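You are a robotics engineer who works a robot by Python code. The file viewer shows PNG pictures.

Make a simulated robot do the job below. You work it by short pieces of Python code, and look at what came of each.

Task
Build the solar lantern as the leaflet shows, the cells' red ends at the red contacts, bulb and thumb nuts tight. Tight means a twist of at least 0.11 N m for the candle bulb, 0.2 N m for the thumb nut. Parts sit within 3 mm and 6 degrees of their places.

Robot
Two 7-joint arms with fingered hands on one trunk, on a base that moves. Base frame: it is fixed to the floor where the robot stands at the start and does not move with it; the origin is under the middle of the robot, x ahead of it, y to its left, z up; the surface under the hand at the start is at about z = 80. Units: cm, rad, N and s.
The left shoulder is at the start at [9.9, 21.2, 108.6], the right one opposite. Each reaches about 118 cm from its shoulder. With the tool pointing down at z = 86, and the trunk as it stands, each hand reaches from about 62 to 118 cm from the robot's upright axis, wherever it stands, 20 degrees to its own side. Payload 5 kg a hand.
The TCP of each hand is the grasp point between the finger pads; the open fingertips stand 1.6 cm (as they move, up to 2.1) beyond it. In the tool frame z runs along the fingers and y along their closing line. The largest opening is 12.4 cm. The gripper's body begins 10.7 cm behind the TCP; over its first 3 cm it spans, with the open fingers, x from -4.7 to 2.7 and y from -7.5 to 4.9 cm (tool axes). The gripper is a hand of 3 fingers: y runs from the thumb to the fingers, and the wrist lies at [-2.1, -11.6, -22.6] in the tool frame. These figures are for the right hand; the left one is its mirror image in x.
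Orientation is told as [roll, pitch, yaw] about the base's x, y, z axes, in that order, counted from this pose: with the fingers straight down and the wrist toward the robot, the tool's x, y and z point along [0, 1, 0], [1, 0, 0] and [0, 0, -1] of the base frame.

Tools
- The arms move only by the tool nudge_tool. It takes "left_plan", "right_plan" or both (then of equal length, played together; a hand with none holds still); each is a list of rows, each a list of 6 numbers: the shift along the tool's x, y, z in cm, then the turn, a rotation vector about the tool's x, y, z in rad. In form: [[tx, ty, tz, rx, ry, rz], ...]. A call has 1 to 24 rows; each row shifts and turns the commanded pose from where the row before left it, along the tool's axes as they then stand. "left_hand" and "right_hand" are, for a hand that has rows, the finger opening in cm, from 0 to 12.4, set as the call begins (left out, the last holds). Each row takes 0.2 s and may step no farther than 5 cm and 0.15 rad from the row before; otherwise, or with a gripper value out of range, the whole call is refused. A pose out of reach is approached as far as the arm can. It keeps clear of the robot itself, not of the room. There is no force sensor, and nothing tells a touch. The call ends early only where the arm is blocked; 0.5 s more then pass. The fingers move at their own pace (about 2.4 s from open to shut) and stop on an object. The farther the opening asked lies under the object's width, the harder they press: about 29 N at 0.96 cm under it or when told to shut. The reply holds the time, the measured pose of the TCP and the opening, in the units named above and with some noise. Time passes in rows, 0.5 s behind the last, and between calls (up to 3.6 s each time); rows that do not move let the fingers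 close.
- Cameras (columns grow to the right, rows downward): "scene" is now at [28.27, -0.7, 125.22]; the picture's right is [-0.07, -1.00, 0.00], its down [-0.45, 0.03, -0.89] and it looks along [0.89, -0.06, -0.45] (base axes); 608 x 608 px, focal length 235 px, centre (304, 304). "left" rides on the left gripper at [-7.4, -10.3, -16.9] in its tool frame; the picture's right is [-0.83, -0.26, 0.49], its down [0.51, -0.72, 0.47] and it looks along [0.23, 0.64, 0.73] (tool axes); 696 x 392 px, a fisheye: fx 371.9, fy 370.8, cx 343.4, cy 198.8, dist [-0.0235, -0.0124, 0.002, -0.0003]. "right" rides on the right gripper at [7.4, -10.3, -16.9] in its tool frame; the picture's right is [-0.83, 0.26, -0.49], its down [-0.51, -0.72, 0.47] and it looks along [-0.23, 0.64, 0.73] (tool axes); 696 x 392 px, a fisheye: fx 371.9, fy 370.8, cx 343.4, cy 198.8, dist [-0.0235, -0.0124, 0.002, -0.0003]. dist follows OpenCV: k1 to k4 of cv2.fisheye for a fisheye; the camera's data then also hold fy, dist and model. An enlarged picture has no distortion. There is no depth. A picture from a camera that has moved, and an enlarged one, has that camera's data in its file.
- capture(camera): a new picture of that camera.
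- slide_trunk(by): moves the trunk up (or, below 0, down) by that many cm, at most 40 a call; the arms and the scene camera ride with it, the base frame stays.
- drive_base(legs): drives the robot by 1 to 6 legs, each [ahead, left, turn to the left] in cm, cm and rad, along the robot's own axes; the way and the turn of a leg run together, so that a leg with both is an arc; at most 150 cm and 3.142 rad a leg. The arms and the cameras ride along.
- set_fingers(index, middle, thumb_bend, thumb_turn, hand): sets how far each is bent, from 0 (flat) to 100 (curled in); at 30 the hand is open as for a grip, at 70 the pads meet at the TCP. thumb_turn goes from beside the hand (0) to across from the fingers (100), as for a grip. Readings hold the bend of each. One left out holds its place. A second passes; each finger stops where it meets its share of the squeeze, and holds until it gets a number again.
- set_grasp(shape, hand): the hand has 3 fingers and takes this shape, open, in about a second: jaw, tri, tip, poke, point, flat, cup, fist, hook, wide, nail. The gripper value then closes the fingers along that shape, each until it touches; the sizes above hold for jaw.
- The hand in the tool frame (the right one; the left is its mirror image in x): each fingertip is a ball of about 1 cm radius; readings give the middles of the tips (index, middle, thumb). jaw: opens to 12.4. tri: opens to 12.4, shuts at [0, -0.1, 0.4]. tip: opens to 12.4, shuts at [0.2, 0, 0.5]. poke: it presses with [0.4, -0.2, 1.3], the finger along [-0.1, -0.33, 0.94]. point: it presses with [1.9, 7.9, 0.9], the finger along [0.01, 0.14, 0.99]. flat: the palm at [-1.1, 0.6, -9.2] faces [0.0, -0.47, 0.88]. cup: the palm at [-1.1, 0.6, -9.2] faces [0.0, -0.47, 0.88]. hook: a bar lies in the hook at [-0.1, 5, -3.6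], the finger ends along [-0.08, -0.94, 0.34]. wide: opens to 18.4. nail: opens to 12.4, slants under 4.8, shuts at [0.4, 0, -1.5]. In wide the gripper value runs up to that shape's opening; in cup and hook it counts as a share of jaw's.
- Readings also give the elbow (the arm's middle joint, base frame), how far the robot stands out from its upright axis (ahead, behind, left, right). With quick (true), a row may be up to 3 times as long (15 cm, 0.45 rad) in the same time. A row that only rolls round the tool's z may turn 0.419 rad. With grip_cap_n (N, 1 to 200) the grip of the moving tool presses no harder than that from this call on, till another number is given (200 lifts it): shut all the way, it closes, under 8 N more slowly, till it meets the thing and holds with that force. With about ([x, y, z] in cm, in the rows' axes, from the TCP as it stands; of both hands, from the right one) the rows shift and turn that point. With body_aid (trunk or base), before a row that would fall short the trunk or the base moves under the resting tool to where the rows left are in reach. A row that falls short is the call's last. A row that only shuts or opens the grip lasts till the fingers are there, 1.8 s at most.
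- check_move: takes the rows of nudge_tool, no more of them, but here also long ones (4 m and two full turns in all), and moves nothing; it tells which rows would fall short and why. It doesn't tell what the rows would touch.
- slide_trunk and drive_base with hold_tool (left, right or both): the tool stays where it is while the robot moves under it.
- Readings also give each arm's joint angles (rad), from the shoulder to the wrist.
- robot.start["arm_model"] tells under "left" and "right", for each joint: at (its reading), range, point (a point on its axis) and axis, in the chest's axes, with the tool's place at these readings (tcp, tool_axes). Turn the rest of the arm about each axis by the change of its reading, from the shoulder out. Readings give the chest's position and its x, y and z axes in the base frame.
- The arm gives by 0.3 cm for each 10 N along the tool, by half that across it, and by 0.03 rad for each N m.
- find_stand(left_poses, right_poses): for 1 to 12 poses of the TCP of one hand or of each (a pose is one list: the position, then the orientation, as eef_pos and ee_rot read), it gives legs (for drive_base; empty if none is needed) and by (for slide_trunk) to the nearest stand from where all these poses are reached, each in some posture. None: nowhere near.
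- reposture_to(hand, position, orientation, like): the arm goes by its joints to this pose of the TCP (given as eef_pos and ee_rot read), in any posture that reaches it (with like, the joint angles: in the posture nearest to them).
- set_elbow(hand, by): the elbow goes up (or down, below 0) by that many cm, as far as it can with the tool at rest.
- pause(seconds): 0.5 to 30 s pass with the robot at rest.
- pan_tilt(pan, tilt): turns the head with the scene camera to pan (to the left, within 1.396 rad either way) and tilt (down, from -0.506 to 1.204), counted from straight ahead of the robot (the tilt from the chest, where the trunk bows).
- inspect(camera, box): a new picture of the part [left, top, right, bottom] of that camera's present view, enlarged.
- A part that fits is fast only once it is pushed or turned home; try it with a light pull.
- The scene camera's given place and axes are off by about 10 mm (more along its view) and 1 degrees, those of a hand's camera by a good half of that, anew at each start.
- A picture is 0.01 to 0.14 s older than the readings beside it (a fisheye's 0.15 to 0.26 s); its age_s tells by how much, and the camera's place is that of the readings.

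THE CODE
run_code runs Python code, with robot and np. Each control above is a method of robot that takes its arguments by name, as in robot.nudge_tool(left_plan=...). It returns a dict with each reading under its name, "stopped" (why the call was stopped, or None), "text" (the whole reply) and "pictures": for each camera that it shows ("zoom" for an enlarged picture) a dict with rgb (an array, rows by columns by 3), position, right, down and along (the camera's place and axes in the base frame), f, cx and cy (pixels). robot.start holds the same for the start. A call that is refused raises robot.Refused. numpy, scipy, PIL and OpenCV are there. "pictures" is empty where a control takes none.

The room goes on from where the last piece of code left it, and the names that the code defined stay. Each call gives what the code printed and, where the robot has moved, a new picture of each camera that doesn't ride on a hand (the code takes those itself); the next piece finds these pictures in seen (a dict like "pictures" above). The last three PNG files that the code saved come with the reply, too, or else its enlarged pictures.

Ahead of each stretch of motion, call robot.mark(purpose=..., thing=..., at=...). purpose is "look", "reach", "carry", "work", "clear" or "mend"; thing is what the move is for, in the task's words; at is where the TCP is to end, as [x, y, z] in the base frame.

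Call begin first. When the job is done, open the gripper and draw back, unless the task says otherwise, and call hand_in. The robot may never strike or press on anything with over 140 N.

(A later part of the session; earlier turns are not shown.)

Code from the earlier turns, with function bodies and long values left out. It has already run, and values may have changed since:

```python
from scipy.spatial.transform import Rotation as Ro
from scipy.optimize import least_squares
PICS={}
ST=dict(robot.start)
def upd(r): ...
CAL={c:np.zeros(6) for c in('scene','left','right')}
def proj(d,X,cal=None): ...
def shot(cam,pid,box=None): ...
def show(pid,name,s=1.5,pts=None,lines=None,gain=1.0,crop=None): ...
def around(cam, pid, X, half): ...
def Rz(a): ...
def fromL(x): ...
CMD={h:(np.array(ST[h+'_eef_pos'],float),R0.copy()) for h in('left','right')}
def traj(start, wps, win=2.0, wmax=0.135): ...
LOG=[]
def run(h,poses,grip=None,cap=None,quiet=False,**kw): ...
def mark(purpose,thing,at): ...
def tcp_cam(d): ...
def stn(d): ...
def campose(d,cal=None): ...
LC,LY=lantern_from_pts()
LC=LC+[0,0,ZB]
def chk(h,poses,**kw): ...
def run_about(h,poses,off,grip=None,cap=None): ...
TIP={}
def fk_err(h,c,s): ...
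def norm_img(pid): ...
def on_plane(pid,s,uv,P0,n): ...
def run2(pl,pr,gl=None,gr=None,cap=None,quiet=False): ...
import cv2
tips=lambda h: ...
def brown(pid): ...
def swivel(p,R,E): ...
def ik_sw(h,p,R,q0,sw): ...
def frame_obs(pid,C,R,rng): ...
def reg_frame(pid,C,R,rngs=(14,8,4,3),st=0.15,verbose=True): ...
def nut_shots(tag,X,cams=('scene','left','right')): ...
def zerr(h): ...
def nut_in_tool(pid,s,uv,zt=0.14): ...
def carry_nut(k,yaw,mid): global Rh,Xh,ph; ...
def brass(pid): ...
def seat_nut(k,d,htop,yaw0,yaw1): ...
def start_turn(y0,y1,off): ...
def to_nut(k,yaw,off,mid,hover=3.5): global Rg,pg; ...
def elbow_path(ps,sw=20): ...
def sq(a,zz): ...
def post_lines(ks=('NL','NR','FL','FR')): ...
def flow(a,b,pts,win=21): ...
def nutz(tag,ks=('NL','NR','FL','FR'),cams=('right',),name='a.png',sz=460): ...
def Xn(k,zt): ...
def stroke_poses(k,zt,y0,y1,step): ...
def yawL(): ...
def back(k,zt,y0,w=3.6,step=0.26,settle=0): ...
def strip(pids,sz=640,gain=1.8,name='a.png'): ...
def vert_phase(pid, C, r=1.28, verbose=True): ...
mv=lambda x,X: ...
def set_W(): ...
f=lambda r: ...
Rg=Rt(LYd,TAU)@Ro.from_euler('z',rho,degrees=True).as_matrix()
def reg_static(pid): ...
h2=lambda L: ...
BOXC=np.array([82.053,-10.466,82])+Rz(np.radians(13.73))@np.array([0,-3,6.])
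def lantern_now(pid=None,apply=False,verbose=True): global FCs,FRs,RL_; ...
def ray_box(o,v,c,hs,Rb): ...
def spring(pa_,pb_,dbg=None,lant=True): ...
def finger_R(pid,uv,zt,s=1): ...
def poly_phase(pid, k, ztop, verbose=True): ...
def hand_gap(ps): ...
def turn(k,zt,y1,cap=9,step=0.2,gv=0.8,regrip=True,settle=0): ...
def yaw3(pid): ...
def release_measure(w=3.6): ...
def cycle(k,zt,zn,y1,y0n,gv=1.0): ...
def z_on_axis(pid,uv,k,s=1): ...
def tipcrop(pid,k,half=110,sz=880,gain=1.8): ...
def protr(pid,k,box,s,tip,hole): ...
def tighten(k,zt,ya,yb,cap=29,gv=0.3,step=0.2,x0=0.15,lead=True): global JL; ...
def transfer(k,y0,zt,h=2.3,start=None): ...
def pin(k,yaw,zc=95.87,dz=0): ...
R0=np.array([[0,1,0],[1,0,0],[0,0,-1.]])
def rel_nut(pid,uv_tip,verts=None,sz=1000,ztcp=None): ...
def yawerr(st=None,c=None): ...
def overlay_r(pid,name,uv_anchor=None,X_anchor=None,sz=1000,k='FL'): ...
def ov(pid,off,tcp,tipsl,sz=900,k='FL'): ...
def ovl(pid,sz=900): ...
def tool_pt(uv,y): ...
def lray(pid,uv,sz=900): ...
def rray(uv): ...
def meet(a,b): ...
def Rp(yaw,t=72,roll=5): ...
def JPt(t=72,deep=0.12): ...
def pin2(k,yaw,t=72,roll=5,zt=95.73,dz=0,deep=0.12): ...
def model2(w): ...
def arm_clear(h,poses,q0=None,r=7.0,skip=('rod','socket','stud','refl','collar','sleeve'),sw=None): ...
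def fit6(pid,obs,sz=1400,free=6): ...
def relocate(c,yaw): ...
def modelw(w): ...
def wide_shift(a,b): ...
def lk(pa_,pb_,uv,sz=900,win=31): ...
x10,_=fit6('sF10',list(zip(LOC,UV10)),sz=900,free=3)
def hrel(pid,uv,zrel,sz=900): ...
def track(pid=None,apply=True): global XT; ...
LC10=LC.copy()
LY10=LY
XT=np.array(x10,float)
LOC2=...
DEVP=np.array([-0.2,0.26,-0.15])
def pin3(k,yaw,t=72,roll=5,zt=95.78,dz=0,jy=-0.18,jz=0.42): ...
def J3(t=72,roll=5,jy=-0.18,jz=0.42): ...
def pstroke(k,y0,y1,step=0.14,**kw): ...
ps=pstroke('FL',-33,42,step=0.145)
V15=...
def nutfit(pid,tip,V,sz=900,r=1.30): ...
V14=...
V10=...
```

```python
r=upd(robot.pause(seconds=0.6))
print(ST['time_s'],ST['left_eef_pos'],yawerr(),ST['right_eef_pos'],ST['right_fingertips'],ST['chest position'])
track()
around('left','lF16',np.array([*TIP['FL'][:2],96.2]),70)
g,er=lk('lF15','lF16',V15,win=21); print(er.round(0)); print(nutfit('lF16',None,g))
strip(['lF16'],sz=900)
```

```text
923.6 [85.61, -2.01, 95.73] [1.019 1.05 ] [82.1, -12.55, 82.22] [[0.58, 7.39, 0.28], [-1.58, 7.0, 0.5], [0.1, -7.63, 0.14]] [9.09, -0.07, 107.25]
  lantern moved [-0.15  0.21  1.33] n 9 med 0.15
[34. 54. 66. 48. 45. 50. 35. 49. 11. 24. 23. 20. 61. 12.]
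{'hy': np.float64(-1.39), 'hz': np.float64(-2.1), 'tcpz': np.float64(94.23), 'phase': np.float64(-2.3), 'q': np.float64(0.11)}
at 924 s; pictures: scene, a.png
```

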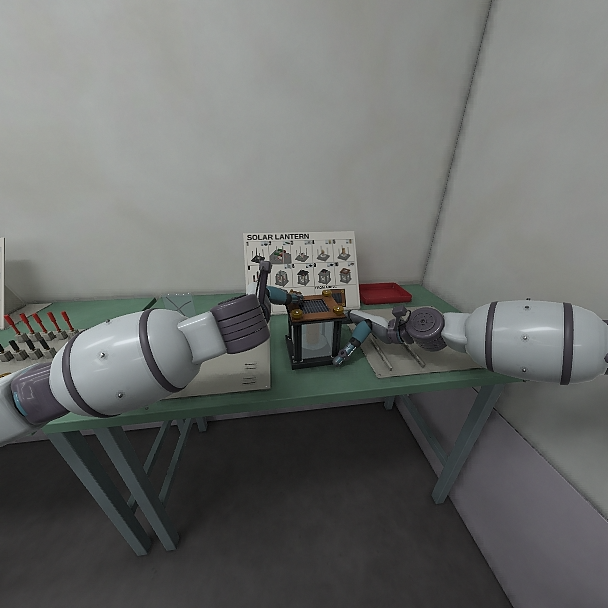

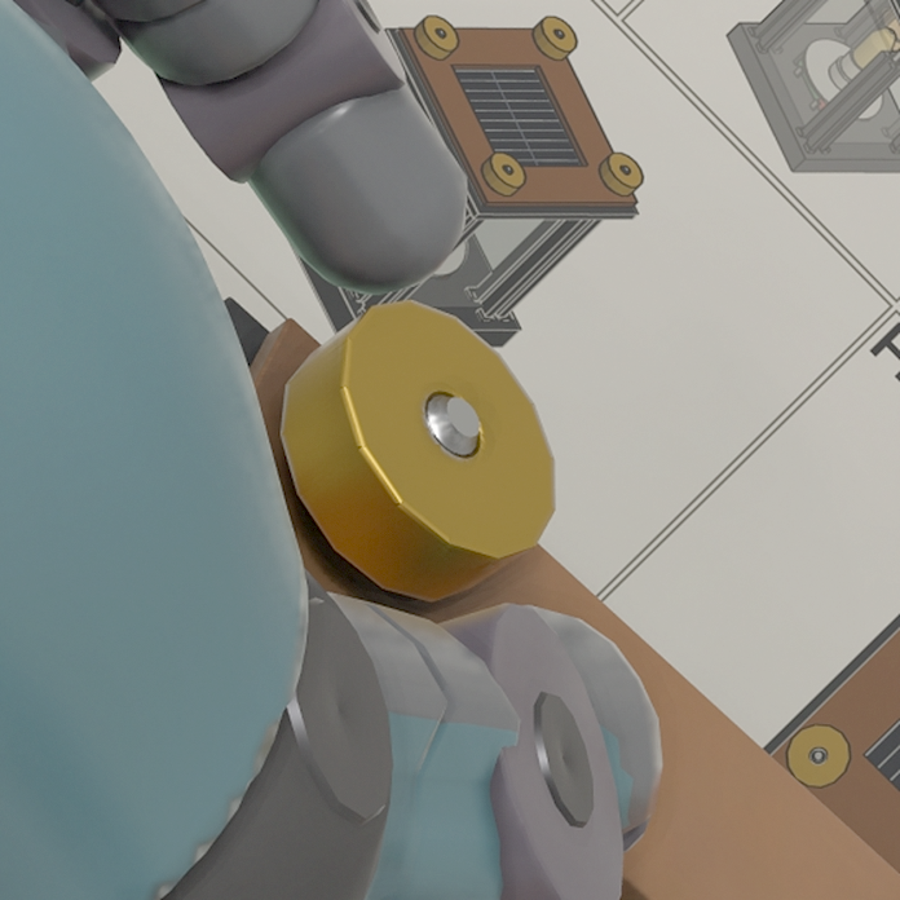

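```python
for h,c,s_ in LOG[-7:]+[('x',None,ST)]:
    Rn=Ro.from_euler('xyz',s_['right_ee_rot']).as_matrix()@R0; e=fk_err('right',CMD['right'],s_)
    print(s_['time_s'],'chest',s_['chest position'],np.round(s_['chest axes'][0],4),'R',s_['right_eef_pos'],e[0].round(2),e[1].round(2),s_['right_joint angles'],s_['robot x, y, heading'])
    print('      ',[(np.array(s_['right_eef_pos'])+Rn@np.array(t)).round(2).tolist() for t in s_['right_fingertips']],s_['right_width'],s_['right_bend'])
for n,t in zip('imt',ST['right_fingertips']): print(n,(Rz(LY).T@(np.array(ST['right_eef_pos'])+Rn@np.array(t)-LC)).round(2))
around('scene','sF16',BOXC,48); strip(['sF14','sF16'],sz=900)
shot('right','rF16'); show('rF16','b.png',s=2,gain=1.8)
```

```text
911.5 chest [8.79, -0.03, 107.31] [ 0.794  0.    -0.608] R [81.71, -12.15, 82.14] [-0.06 -0.14 -0.06] [ 0.12 -0.   -0.05] [-0.913, 2.129, 1.267, 1.768, 2.389, -0.188, 0.164] [-0.17, -0.19, -0.003]
       [[89.77, -10.91, 83.87], [90.25, -12.16, 81.94], [73.25, -13.53, 81.65]] 14.96 [25.0, 25.0, 0.0, 100.0]
912.8 chest [8.77, -0.05, 107.31] [ 0.794  0.    -0.608] R [81.75, -12.2, 82.14] [-0.04 -0.23  0.04] [ 0.28  0.38 -0.3 ] [-0.906, 2.129, 1.26, 1.768, 2.391, -0.188, 0.173] [-0.17, -0.19, -0.003]
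       [[89.08, -10.72, 83.38], [89.28, -11.92, 81.33], [74.2, -13.18, 81.62]] 13.3 [29.0, 29.0, 38.0, 97.0]
914.1 chest [8.79, -0.07, 107.31] [ 0.794  0.    -0.608] R [81.71, -12.23, 82.14] [-0.05 -0.33 -0.02] [ 0.25  0.73 -0.24] [-0.904, 2.129, 1.258, 1.766, 2.393, -0.194, 0.175] [-0.17, -0.19, -0.003]
       [[89.04, -10.74, 83.37], [89.24, -11.94, 81.32], [74.04, -13.11, 81.51]] 13.21 [29.0, 29.0, 38.0, 97.0]
916.8 chest [8.81, -0.05, 107.38] [ 0.795  0.    -0.607] R [81.58, -12.26, 82.16] [-0.02 -0.17  0.1 ] [0.21 0.67 0.13] [-0.909, 2.131, 1.265, 1.763, 2.395, -0.201, 0.169] [-0.17, -0.19, -0.003]
       [[88.69, -10.78, 83.34], [89.2, -11.9, 81.34], [74.11, -13.29, 81.58]] 13.21 [31.0, 29.0, 38.0, 97.0]
917.9 chest [8.78, -0.05, 107.4] [ 0.795  0.    -0.607] R [81.55, -12.26, 82.17] [-0.04 -0.14  0.14] [0.27 0.67 0.13] [-0.911, 2.131, 1.267, 1.763, 2.395, -0.201, 0.169] [-0.17, -0.19, -0.003]
       [[88.66, -10.78, 83.35], [89.25, -11.89, 81.4], [74.07, -13.22, 81.6]] 13.21 [31.0, 29.0, 38.0, 97.0]
919.6 chest [8.83, -0.01, 107.4] [ 0.795  0.    -0.607] R [81.71, -12.23, 82.29] [ 0.12 -0.12  0.19] [ 0.43  0.53 -0.39] [-0.906, 2.131, 1.26, 1.766, 2.393, -0.188, 0.176] [-0.17, -0.19, -0.003]
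       [[89.04, -10.83, 83.42], [89.27, -11.9, 81.45], [74.13, -13.06, 81.63]] 13.23 [29.0, 29.0, 38.0, 97.0]
923.0 chest [9.09, -0.08, 107.25] [ 0.794  0.    -0.608] R [82.1, -12.55, 82.22] [ 0.46 -0.39  0.18] [ 0.42  0.48 -0.78] [-0.895, 2.129, 1.25, 1.768, 2.391, -0.182, 0.183] [-0.17, -0.19, -0.003]
       [[89.32, -11.16, 83.17], [89.22, -12.23, 81.24], [74.53, -13.24, 81.57]] 12.62 [28.0, 31.0, 35.0, 96.0]
923.6 chest [9.09, -0.07, 107.25] [ 0.794  0.    -0.608] R [82.1, -12.55, 82.22] [ 0.51 -0.46  0.07] [ 0.4   0.57 -0.85] [-0.897, 2.129, 1.251, 1.766, 2.391, -0.183, 0.183] [-0.17, -0.19, -0.003]
       [[89.32, -11.16, 83.17], [89.22, -12.23, 81.24], [74.53, -13.24, 81.57]] 12.61 [28.0, 31.0, 35.0, 96.0]
i [ 7.76 -4.66  1.17]
m [ 7.52 -5.7  -0.76]
t [-7.18 -4.85 -0.43]
at 924 s; pictures: a.png, b.png
```

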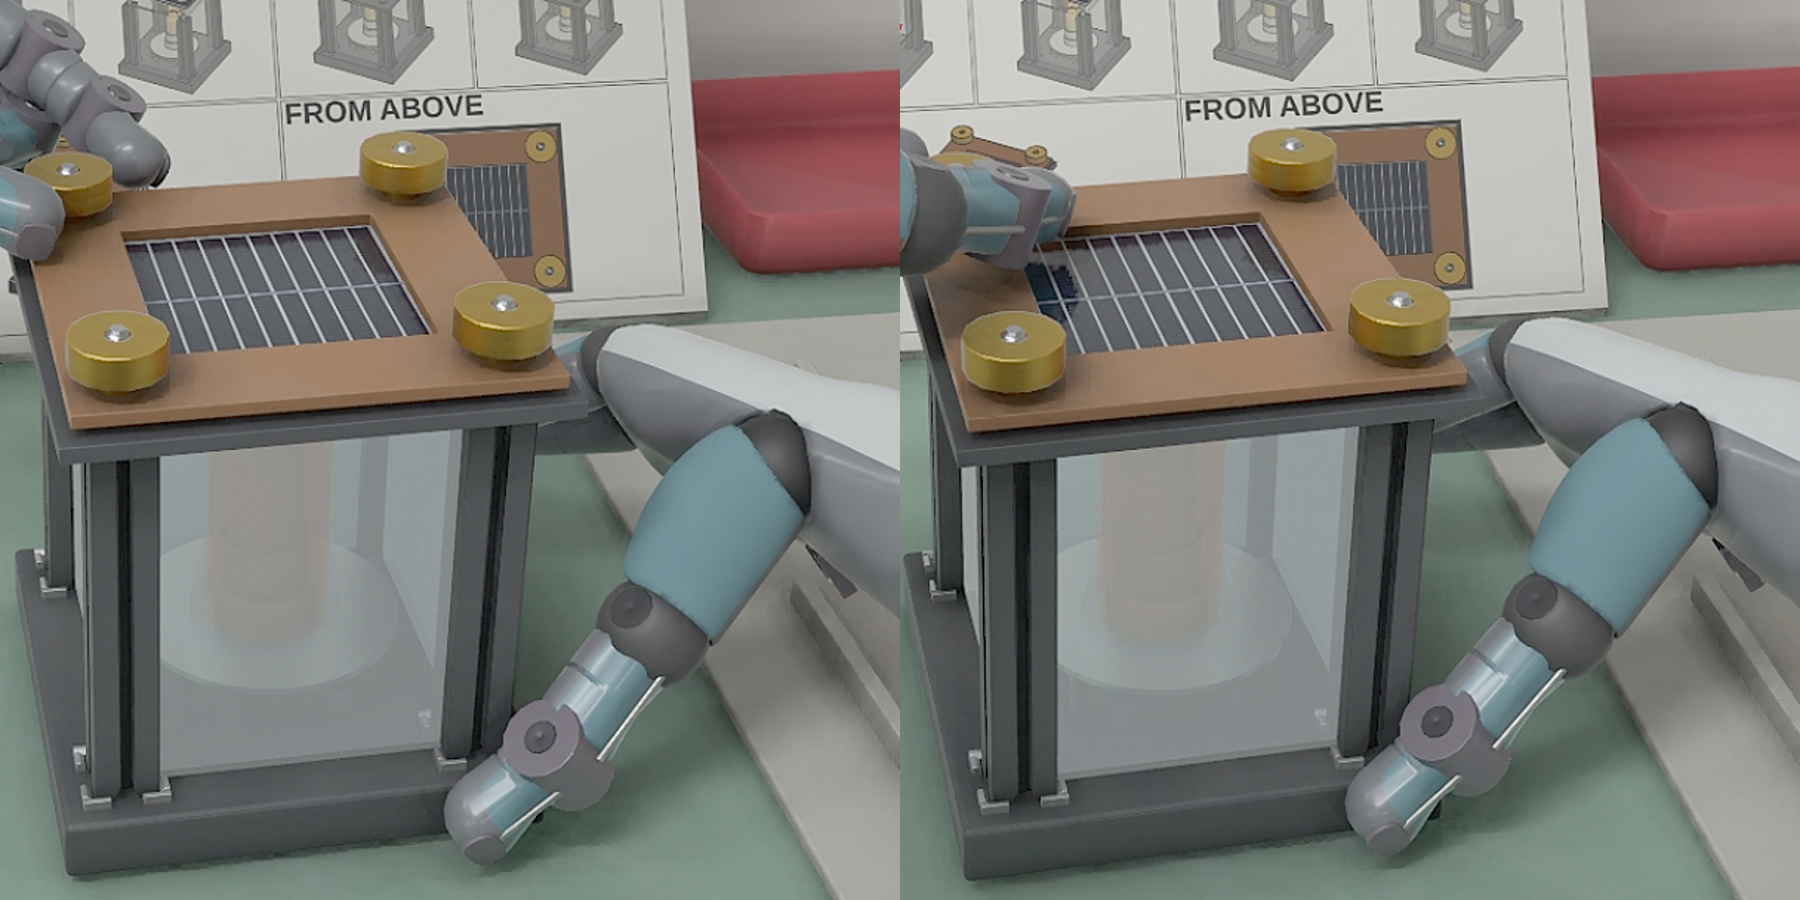

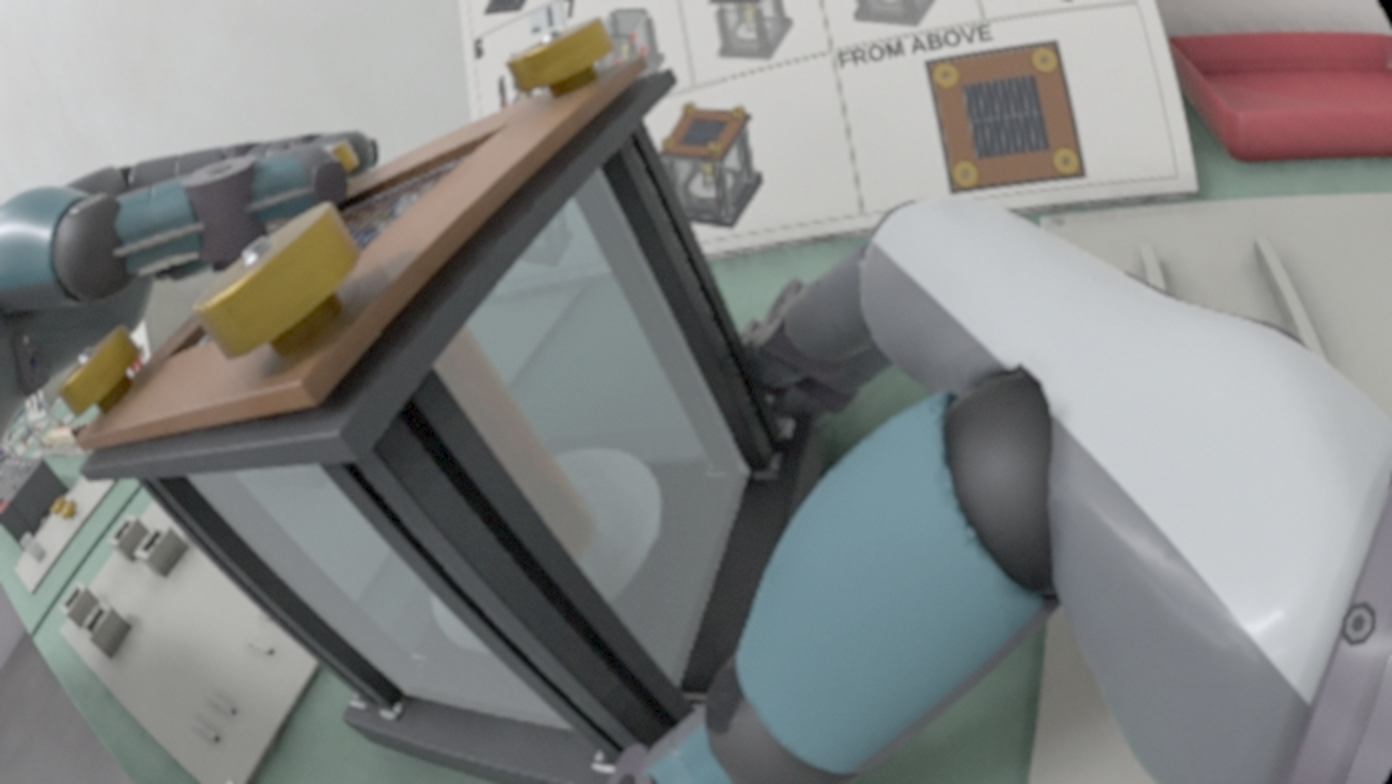

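```python
def centre_from(hy_,hz_,k,yaw,jy=-0.18,jz=0.42,gain=1.0,**kw):
    global DEVP
    p,R=CMD['left']; hz=np.r_[R[:2,2]/np.linalg.norm(R[:2,2]),0]; hy=np.cross([0,0,1],hz)
    nut=p+hy_*hy+hz_*hz; new=(TIP[k]-nut)[:2]; print('  DEVP',DEVP[:2].round(2),'->',new.round(2)); DEVP[:2]+=gain*(new-DEVP[:2])
print(hrel('lF16',(463,413),96.26-95.58))
centre_from(-0.3,0.05,'FL',42,gain=0.8)
def ease(k,y0,y1,step=0.11,ramp=(0.3,0.65),**kw):
    n=int(np.ceil(np.radians(abs(y1-y0))/step+2*(len(ramp)-sum(ramp)))); w=np.ones(n)
    for i,a in enumerate(ramp): w[i]=a; w[-1-i]=a
    return [pin3(k,y,**kw) for y in y0+(y1-y0)*np.cumsum(w)/w.sum()]
s0=pin3('FL',42); ps=[s0]*5+ease('FL',42,-32); print(len(ps))
mark('work','thumb nut',ps[-1][0]); r=run_about('left',ps,J3(),grip=0.6,cap=16)
print(ST['left_fingertips'],yawerr(),'R',ST['right_width'],ST['right_eef_pos'],ST['right_fingertips'],ST['chest position'])
around('left','lF17',np.array([*TIP['FL'][:2],96.2]),70); around('right','rF17',np.array([*TIP['FL'][:2],95.6]),35); shot('left','lF17w')
track(apply=False)
strip(['rF17','lF17'],sz=900)
```

```text
(array([-0.22, -0.01,  0.68]), array([ 2.84,  0.56, -0.15]), array([-3.02,  0.37,  0.13]))
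  DEVP [-0.2   0.26] -> [-0.15  0.36]
19
left t 928.4 pos [85.83 -1.75 95.61] err [-0.074  0.272 -0.15 ] rot err(deg) [-0.057 -0.719  1.836] w 0.82 stopped None
[[-0.31, 1.79, 0.76], [1.19, -0.42, -6.19], [-0.16, -2.7, 0.61]] [1.821 1.836] R 12.54 [81.76, -12.43, 82.27] [[0.57, 7.33, 0.2], [-1.58, 7.0, 0.5], [0.49, -7.75, 0.1]] [9.07, -0.04, 107.2]
  lantern moved [-0.25  0.4  -1.36] n 10 med 0.16
at 928 s; pictures: scene, a.png
```

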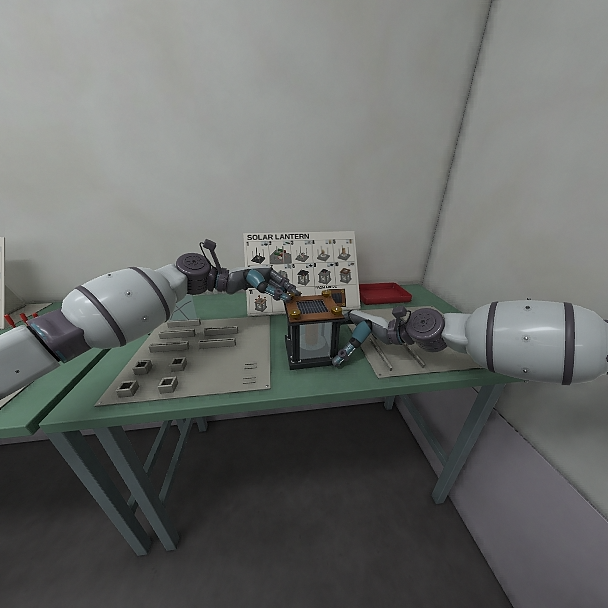

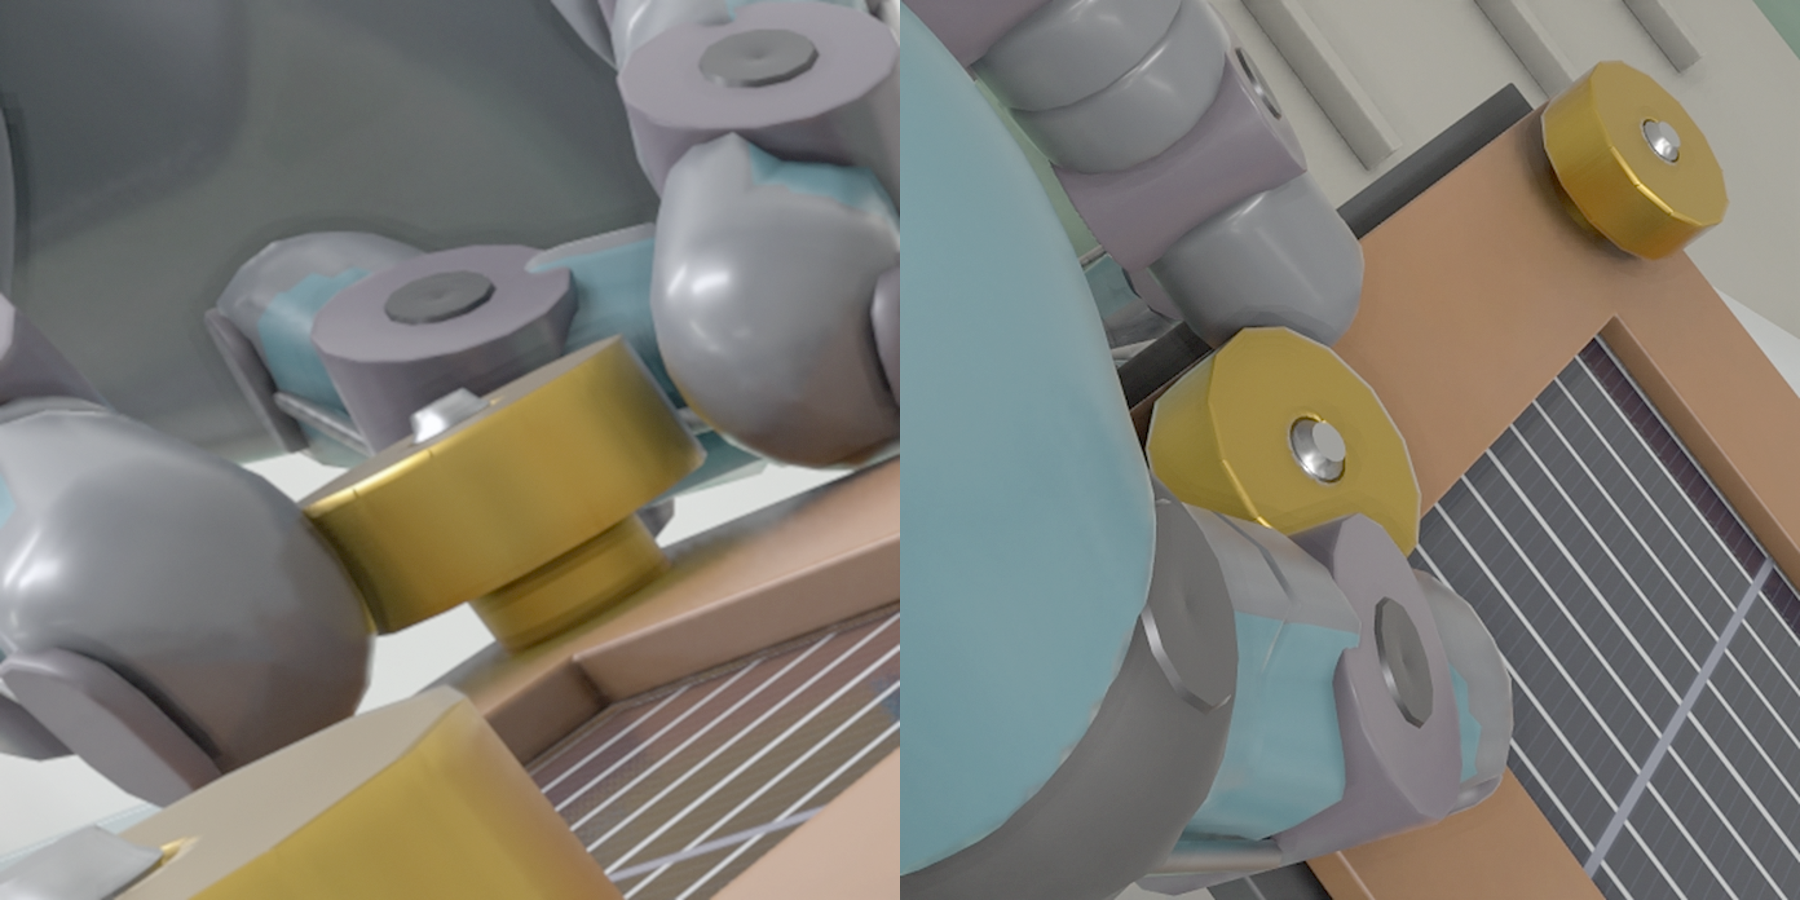

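```python
y_before=yawerr(); p_before=np.array(ST['left_eef_pos'])
mark('work','thumb nut',CMD['left'][0]); r=run('left',[CMD['left']]*2,grip=3.8)
print(ST['left_fingertips'],y_before,yawerr(),(y_before-yawerr())/1.72,np.array(ST['left_eef_pos'])-p_before)
around('left','lF18',np.array([*TIP['FL'][:2],96.2]),70); around('right','rF18',np.array([*TIP['FL'][:2],95.6]),35); shot('left','lF18w')
print(spring('lF17w','lF18w'))
track('sF18'); print('R',ST['right_width'],ST['right_eef_pos'],ST['right_fingertips'],ST['chest position'])
Rn=Ro.from_euler('xyz',ST['right_ee_rot']).as_matrix()@R0
for n,t in zip('imt',ST['right_fingertips']): print(n,(Rz(LY).T@(np.array(ST['right_eef_pos'])+Rn@np.array(t)-LC)).round(2))
strip(['rF18','lF18'],sz=900); strip(['sF16','sF18'],sz=900,name='b.png')
```

```text
left t 931.1 pos [85.82 -1.84 95.73] err [-0.084  0.182 -0.03 ] rot err(deg) [-0.115 -0.149  1.062] w 3.43 stopped None
[[-0.37, 2.28, 0.47], [1.28, -0.19, -5.44], [-0.05, -2.94, 0.26]] [1.821 1.836] [1.06  1.062] [0.442 0.45 ] [-0.01 -0.09  0.12]
  spring n 188 TCP shift [-0.146 -0.075 -0.101] rot deg [ 0.092  0.565 -0.96 ] sd 0.011 med 0.063 => twist 0.558 Nm
0.5580643110617223
  lantern moved [-0.26  0.42 -1.12] n 10 med 0.13
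R 12.53 [81.7, -12.39, 82.37] [[0.62, 7.44, 0.31], [-1.58, 7.0, 0.5], [0.34, -7.81, 0.07]] [8.87, 0.0, 107.19]
i [ 7.74 -4.7   1.34]
m [ 7.47 -5.8  -0.61]
t [-7.45 -5.15 -0.06]
at 931 s; pictures: scene, a.png, b.png
```

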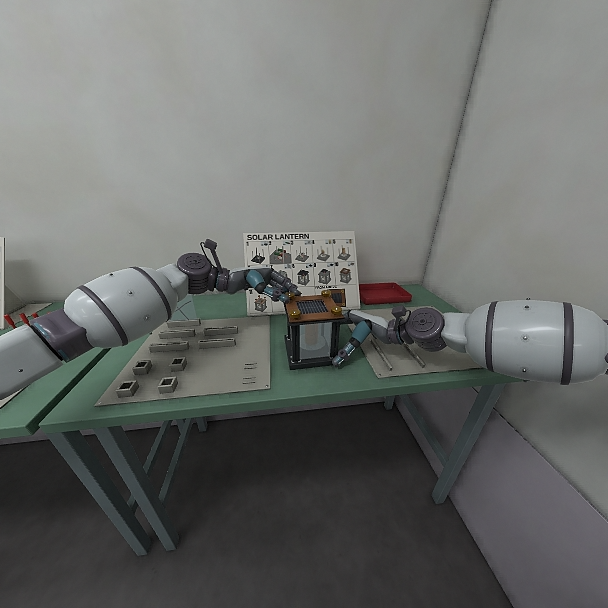

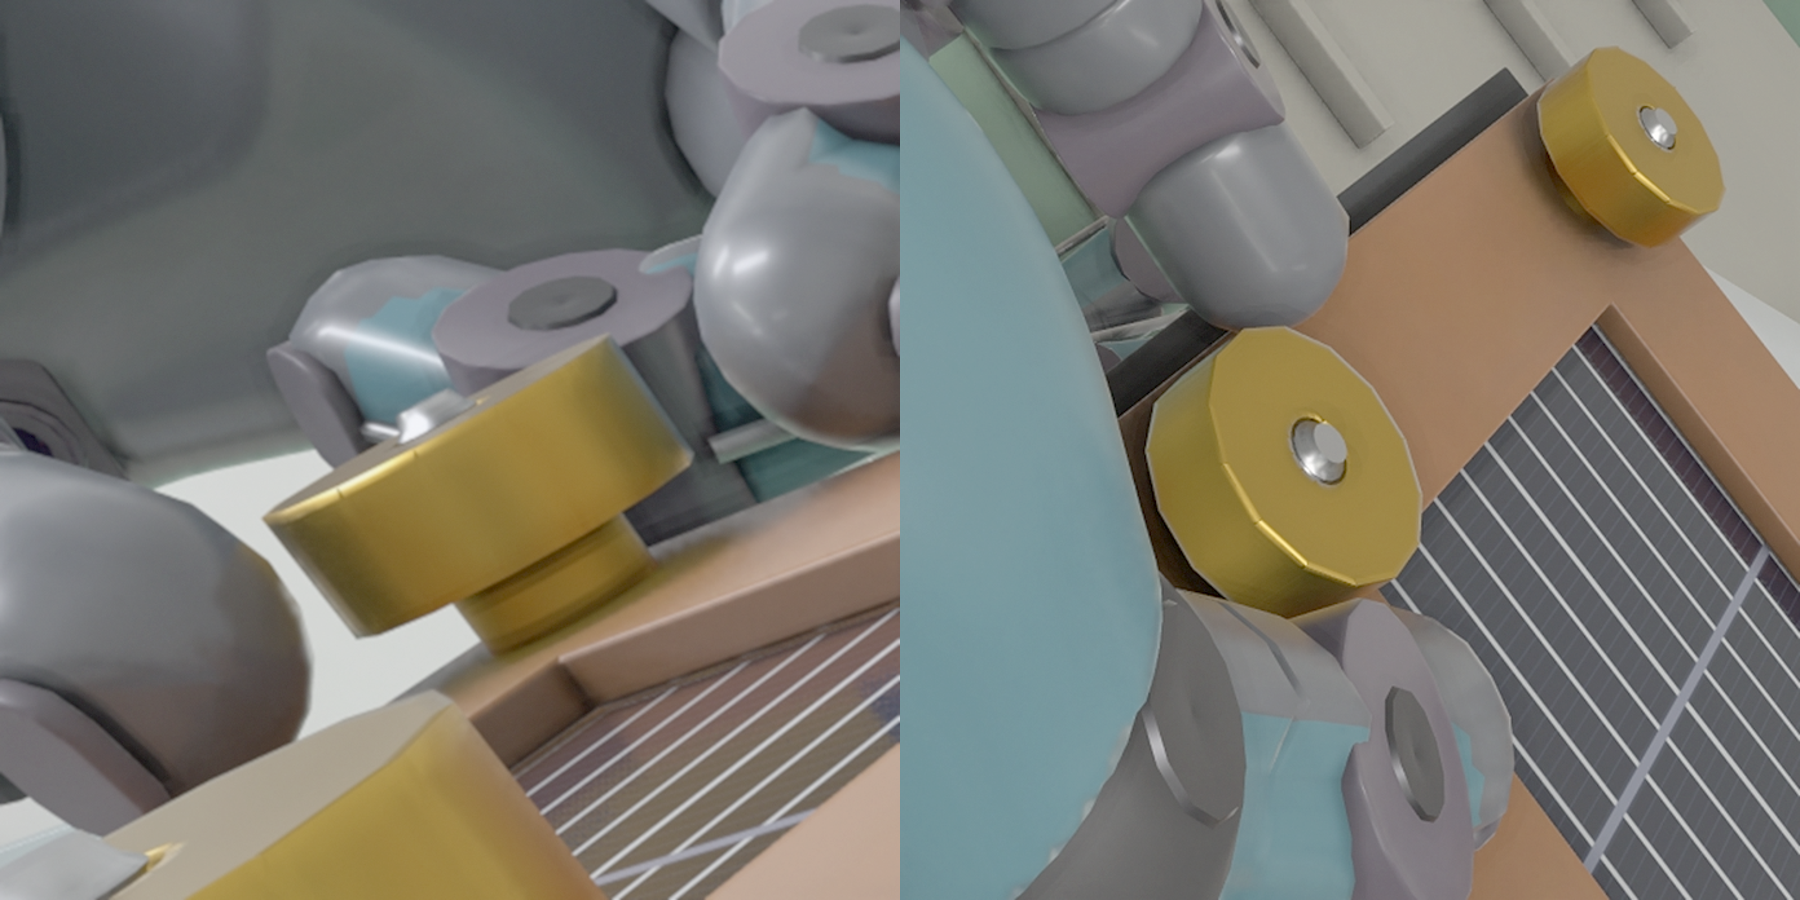

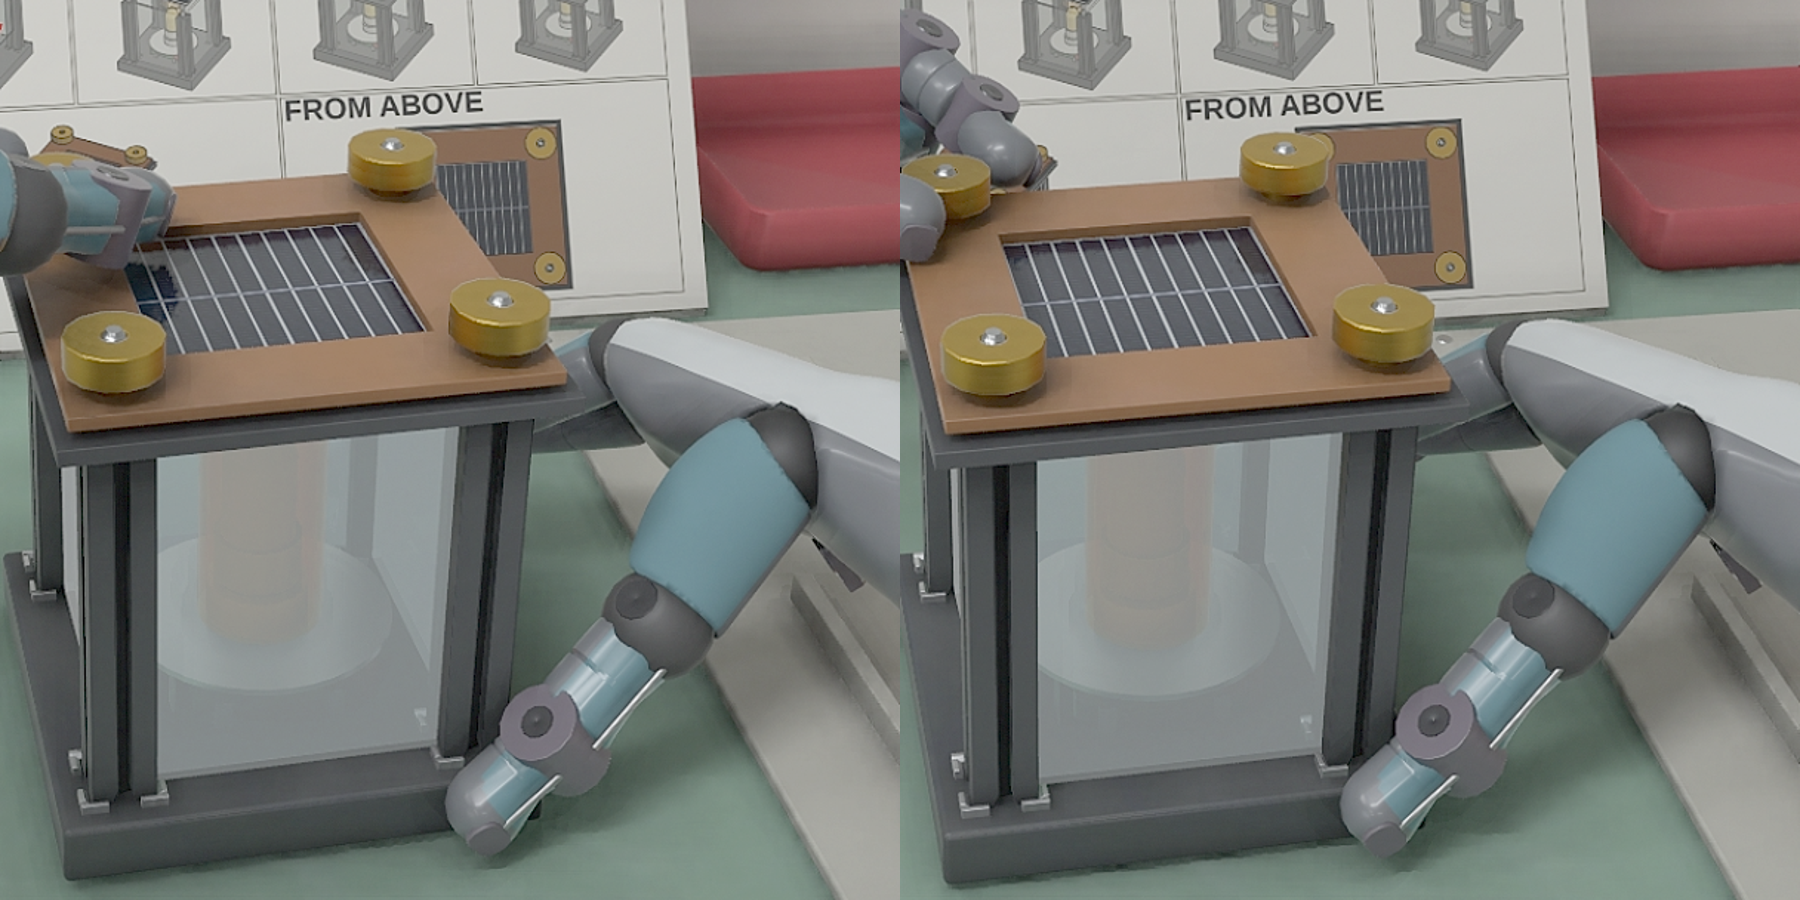

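```python
print(LC,np.degrees(LY))
Rgn=Rz(LY+np.radians(2.0)-np.arctan2(Rg[1,1],Rg[0,1]))@Rg
tr_=(np.r_[fromL([0.1,-4.35,0])[:2]+[-0.1,0.2],82.08],Rgn); print(tr_[0]-CMD['right'][0])
prs=[CMD['right']]*3+traj(CMD['right'],[(tr_[0],tr_[1],0.3)],win=2)
up=(CMD['left'][0]+[0,0,0.3],CMD['left'][1])
pls=[up,up]+ease('FL',-32,40,step=0.125,dz=0.25); pls[-1]=pin3('FL',40,dz=0.14); pls[-2]=(pls[-2][0]-[0,0,0.05],pls[-2][1])
c=chk('right',prs); print(len(pls),len(prs))
mark('mend','thumb nut',pls[-1][0])
r=run2(pls,prs,gl=3.9,gr=14.6)
Rn=Ro.from_euler('xyz',ST['right_ee_rot']).as_matrix()@R0
track('sF19')
for n,t in zip('imt',ST['right_fingertips']): print(n,(Rz(LY).T@(np.array(ST['right_eef_pos'])+Rn@np.array(t)-LC)).round(2))
print(ST['left_fingertips'],ST['chest position'])
around('left','lF19',np.array([*TIP['FL'][:2],96.2]),70)
strip(['sF19','lF19'],sz=900)
```

```text
[80.772 -7.105 82.   ] 6.166898255297115
[-0.402  0.893 -0.07 ]
every row is in reach
right fingertips at the last pose, as now bent (base frame): [[88.5, -9.6, 83.1], [88.4, -10.8, 81.2], [73.5, -12.1, 81.7]]
15 9
left t 935.1 pos [84.99 -1.17 95.72] err [-0.256  0.329 -0.18 ] rot err(deg) [-0.136 -0.136  0.926] w 4.11 stopped None
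right t 935.1 pos [ 81.25 -11.1   82.06] err [ 0.012  0.119 -0.02 ] rot err(deg) [ 0.184  0.021 -0.357] w 14.74 stopped None
  lantern moved [ 0.02 -0.    0.01] n 10 med 0.16
i [ 8.17 -3.56  1.67]
m [ 8.39 -4.82 -0.3 ]
t [-8.23 -4.6  -0.44]
[[-0.17, 3.02, 0.49], [1.28, -0.34, -5.57], [-0.05, -2.94, 0.26]] [8.93, 0.08, 107.27]
at 935 s; pictures: scene, a.png
```

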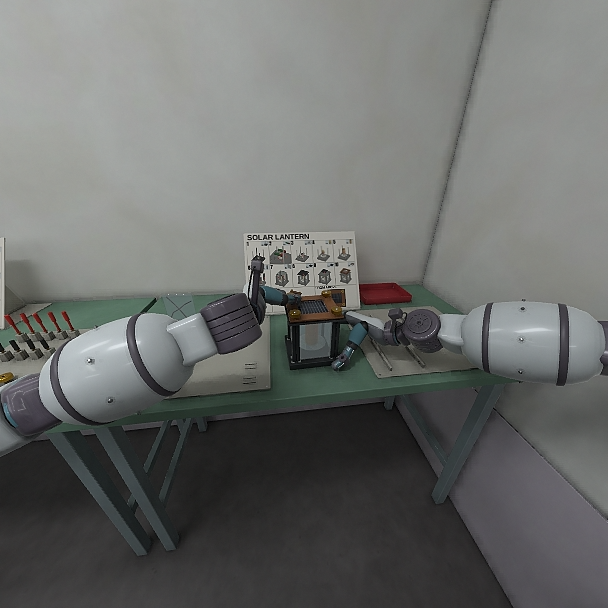

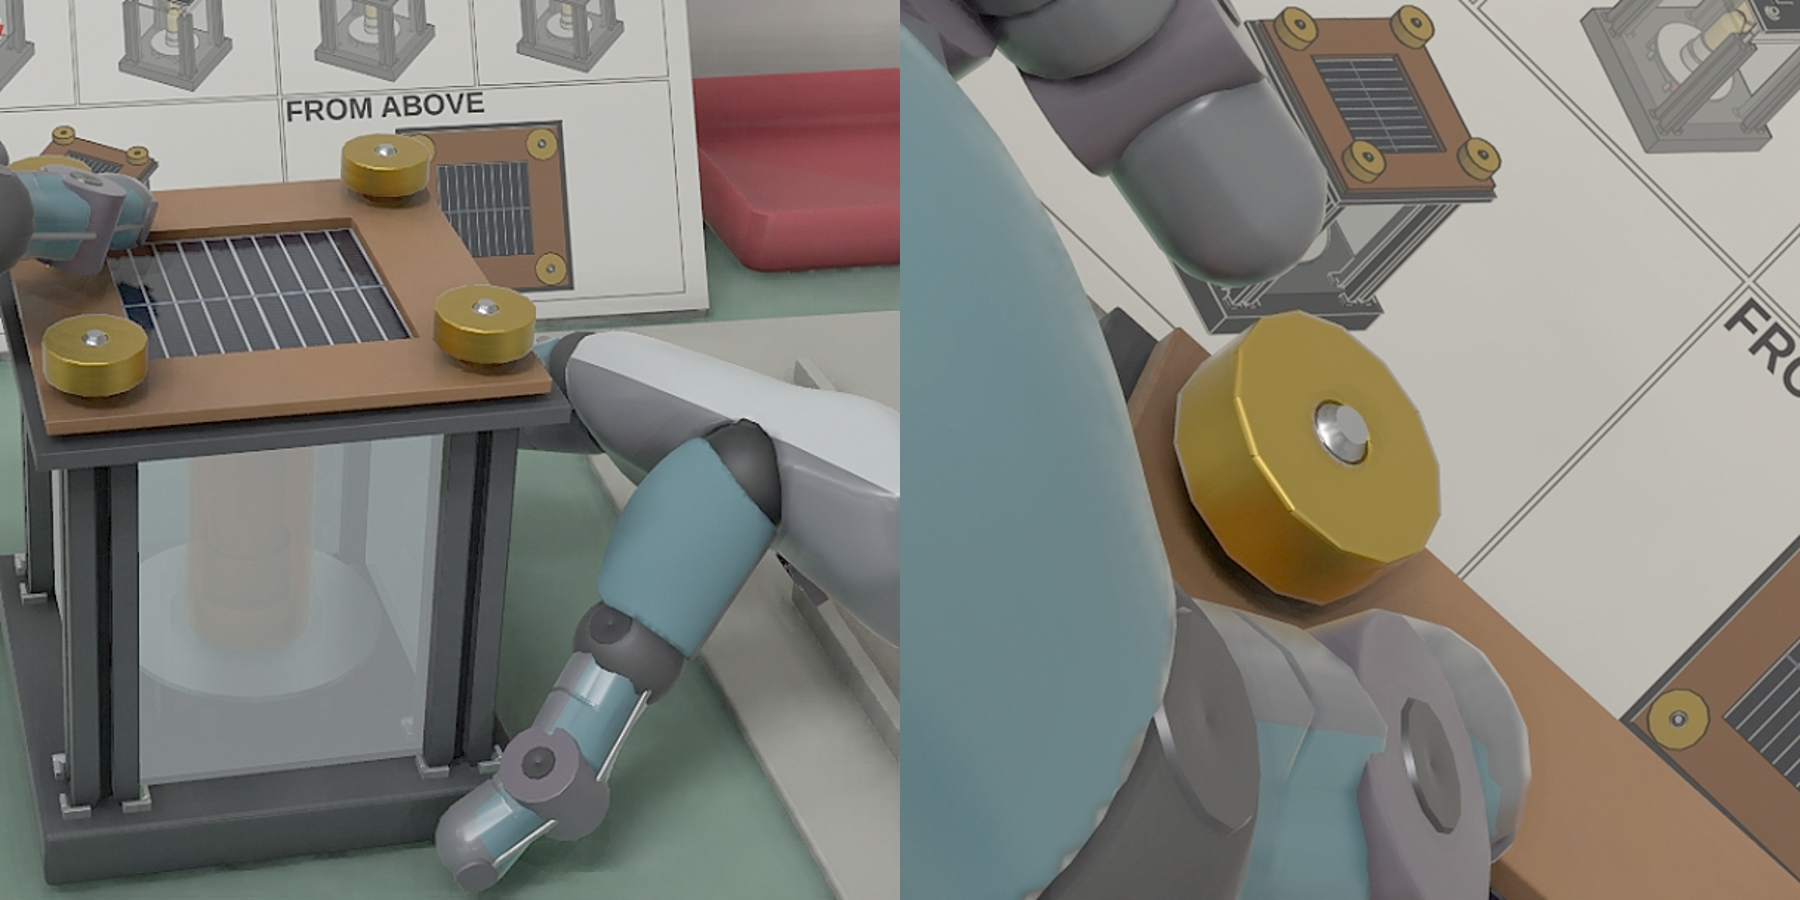

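```python
V19=[(397,312),(363,317),(341,350),(337,398),(354,456),(391,509),(441,549),(490,562),(525,547),(541,513),(538,462),(517,404),(480,351),(438,320)]
f=nutfit('lF19',None,V19); h_=hrel('lF19',(451,421),96.26-95.72); print(f,h_)
centre_from((f['hy']+h_[0][0])/2,(f['hz']+h_[0][1])/2,'FL',40,gain=0.8)
s0=pin3('FL',40,dz=0.14); print(s0[0]-CMD['left'][0])
mark('work','thumb nut',s0[0]); r=run2([s0]*5,[CMD['right']]*5,gl=0.6,gr=12.8,cap=16)
print(ST['left_fingertips'],yawerr(),ST['right_fingertips'])
around('left','lF20',np.array([*TIP['FL'][:2],96.2]),70); around('right','rF20',np.array([*TIP['FL'][:2],95.6]),35)
track(apply=False)
strip(['rF20','lF20'],sz=900)
```

```text
{'hy': np.float64(-0.1), 'hz': np.float64(0.53), 'tcpz': np.float64(95.81), 'phase': np.float64(-1.7), 'q': np.float64(0.94)} (array([-0.15,  0.39,  0.54]), array([ 3.02,  0.44, -0.25]), array([-2.92,  0.34,  0.22]))
  DEVP [-0.16  0.34] -> [-0.21  0.34]
[0.058 0.002 0.   ]
left t 937.2 pos [85.14 -1.35 95.71] err [-0.164  0.147 -0.19 ] rot err(deg) [-0.012 -0.106  0.687] w 2.3 stopped None
right t 937.2 pos [ 81.24 -11.39  82.22] err [ 0.002 -0.171  0.14 ] rot err(deg) [ 0.257  0.321 -0.232] w 13.51 stopped None
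[[-0.15, 1.91, 0.38], [1.25, -0.37, -7.07], [0.02, -2.16, 0.29]] [0.758 0.687] [[0.77, 7.77, 0.18], [-1.59, 7.48, 0.16], [0.09, -7.68, 0.04]]
  lantern moved [-0.   -0.   -0.05] n 12 med 0.14
at 937 s; pictures: scene, a.png
```

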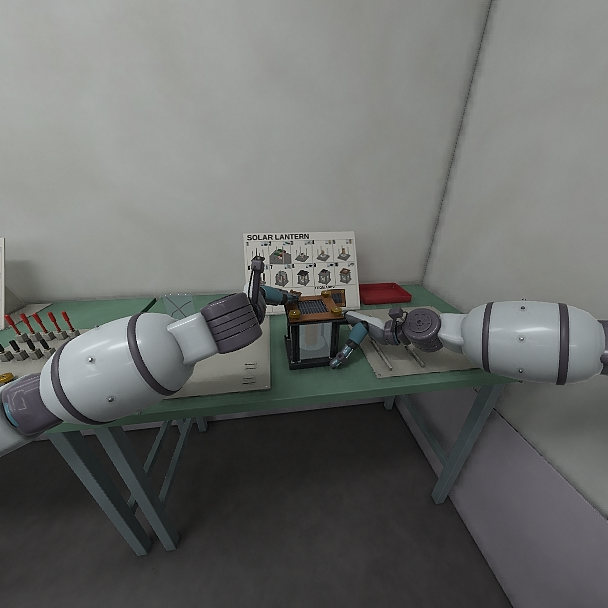

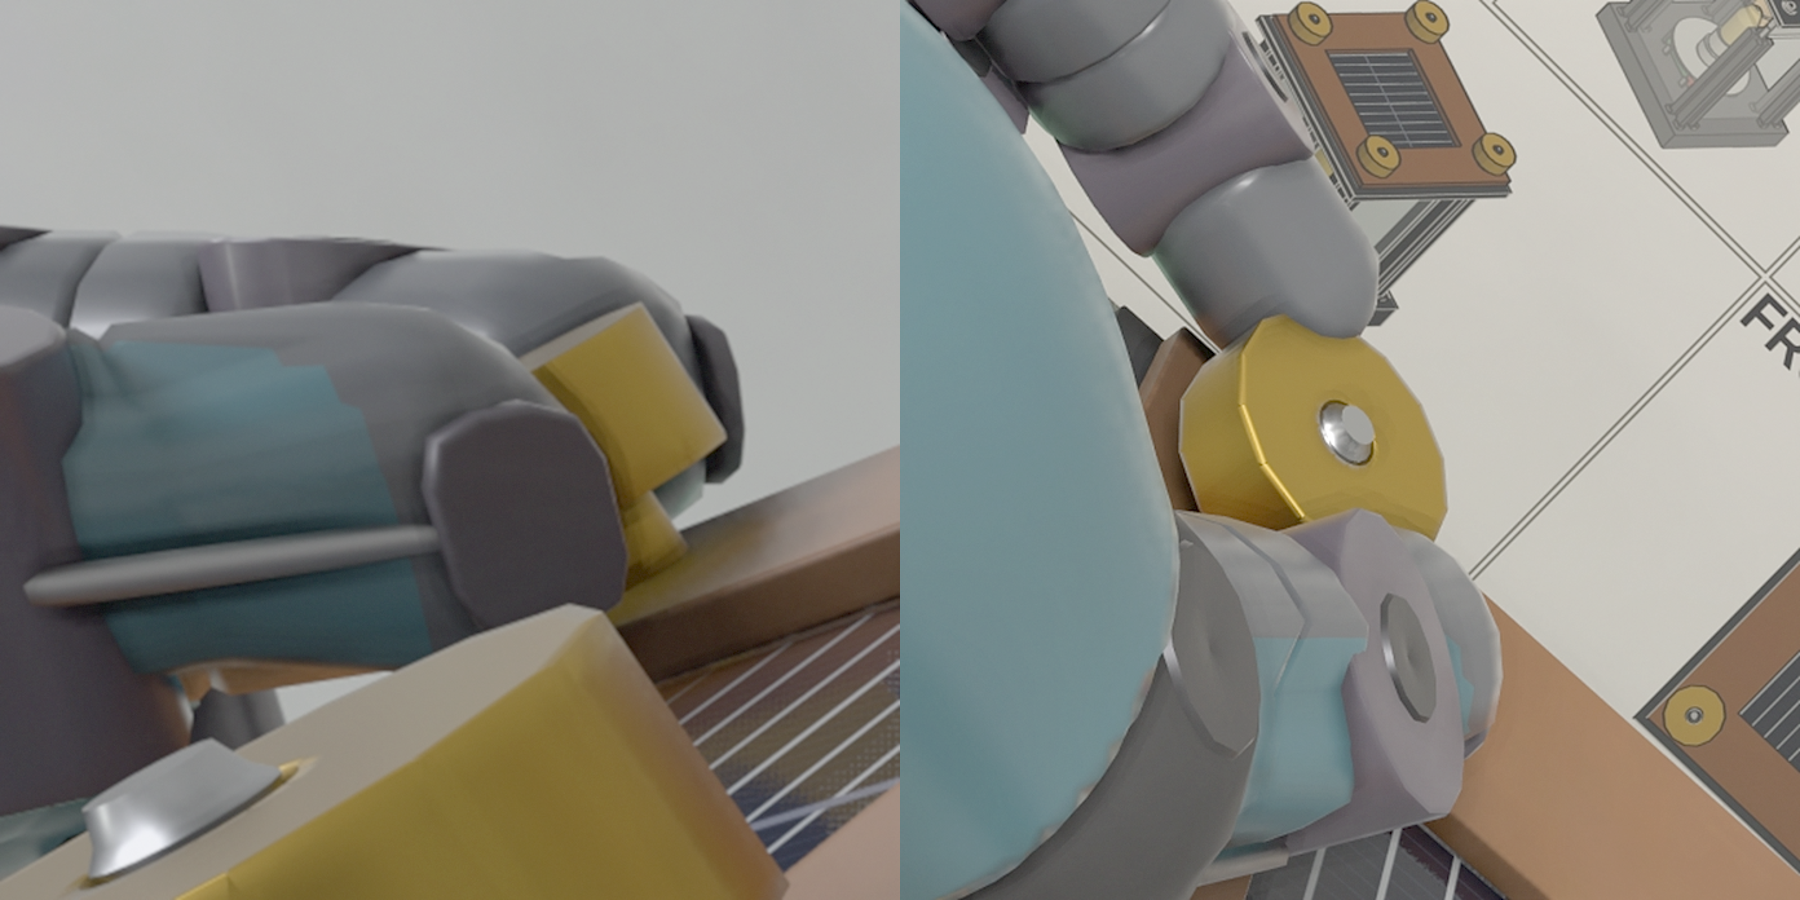

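```python
ps=ease('FL',40,-24,step=0.11,ramp=(0.35,0.75),dz=0.12); print(len(ps))
mark('work','thumb nut',ps[-1][0]); r=run_about('left',ps,J3())
print(ST['left_fingertips'],yawerr(),'R',ST['right_width'],ST['right_eef_pos'],ST['right_fingertips'],ST['chest position'])
around('left','lF21',np.array([*TIP['FL'][:2],96.2]),70); around('right','rF21',np.array([*TIP['FL'][:2],95.6]),35); shot('left','lF21w')
track(apply=False)
strip(['rF21','lF21'],sz=900)
```

```text
12
left t 940.2 pos [85.71 -1.22 95.7 ] err [-0.058  0.417 -0.18 ] rot err(deg) [-0.155 -0.449  1.251] w 2.0 stopped None
[[-0.34, 1.66, 0.42], [1.23, -0.18, -7.19], [-0.03, -1.69, 0.26]] [1.17  1.251] R 13.52 [81.27, -11.43, 82.18] [[0.73, 7.25, 0.13], [-1.4, 7.66, 0.19], [0.08, -7.36, -0.1]] [8.86, -0.05, 107.19]
  lantern moved [ 0.15 -0.02 -0.18] n 10 med 0.2
at 940 s; pictures: scene, a.png
```

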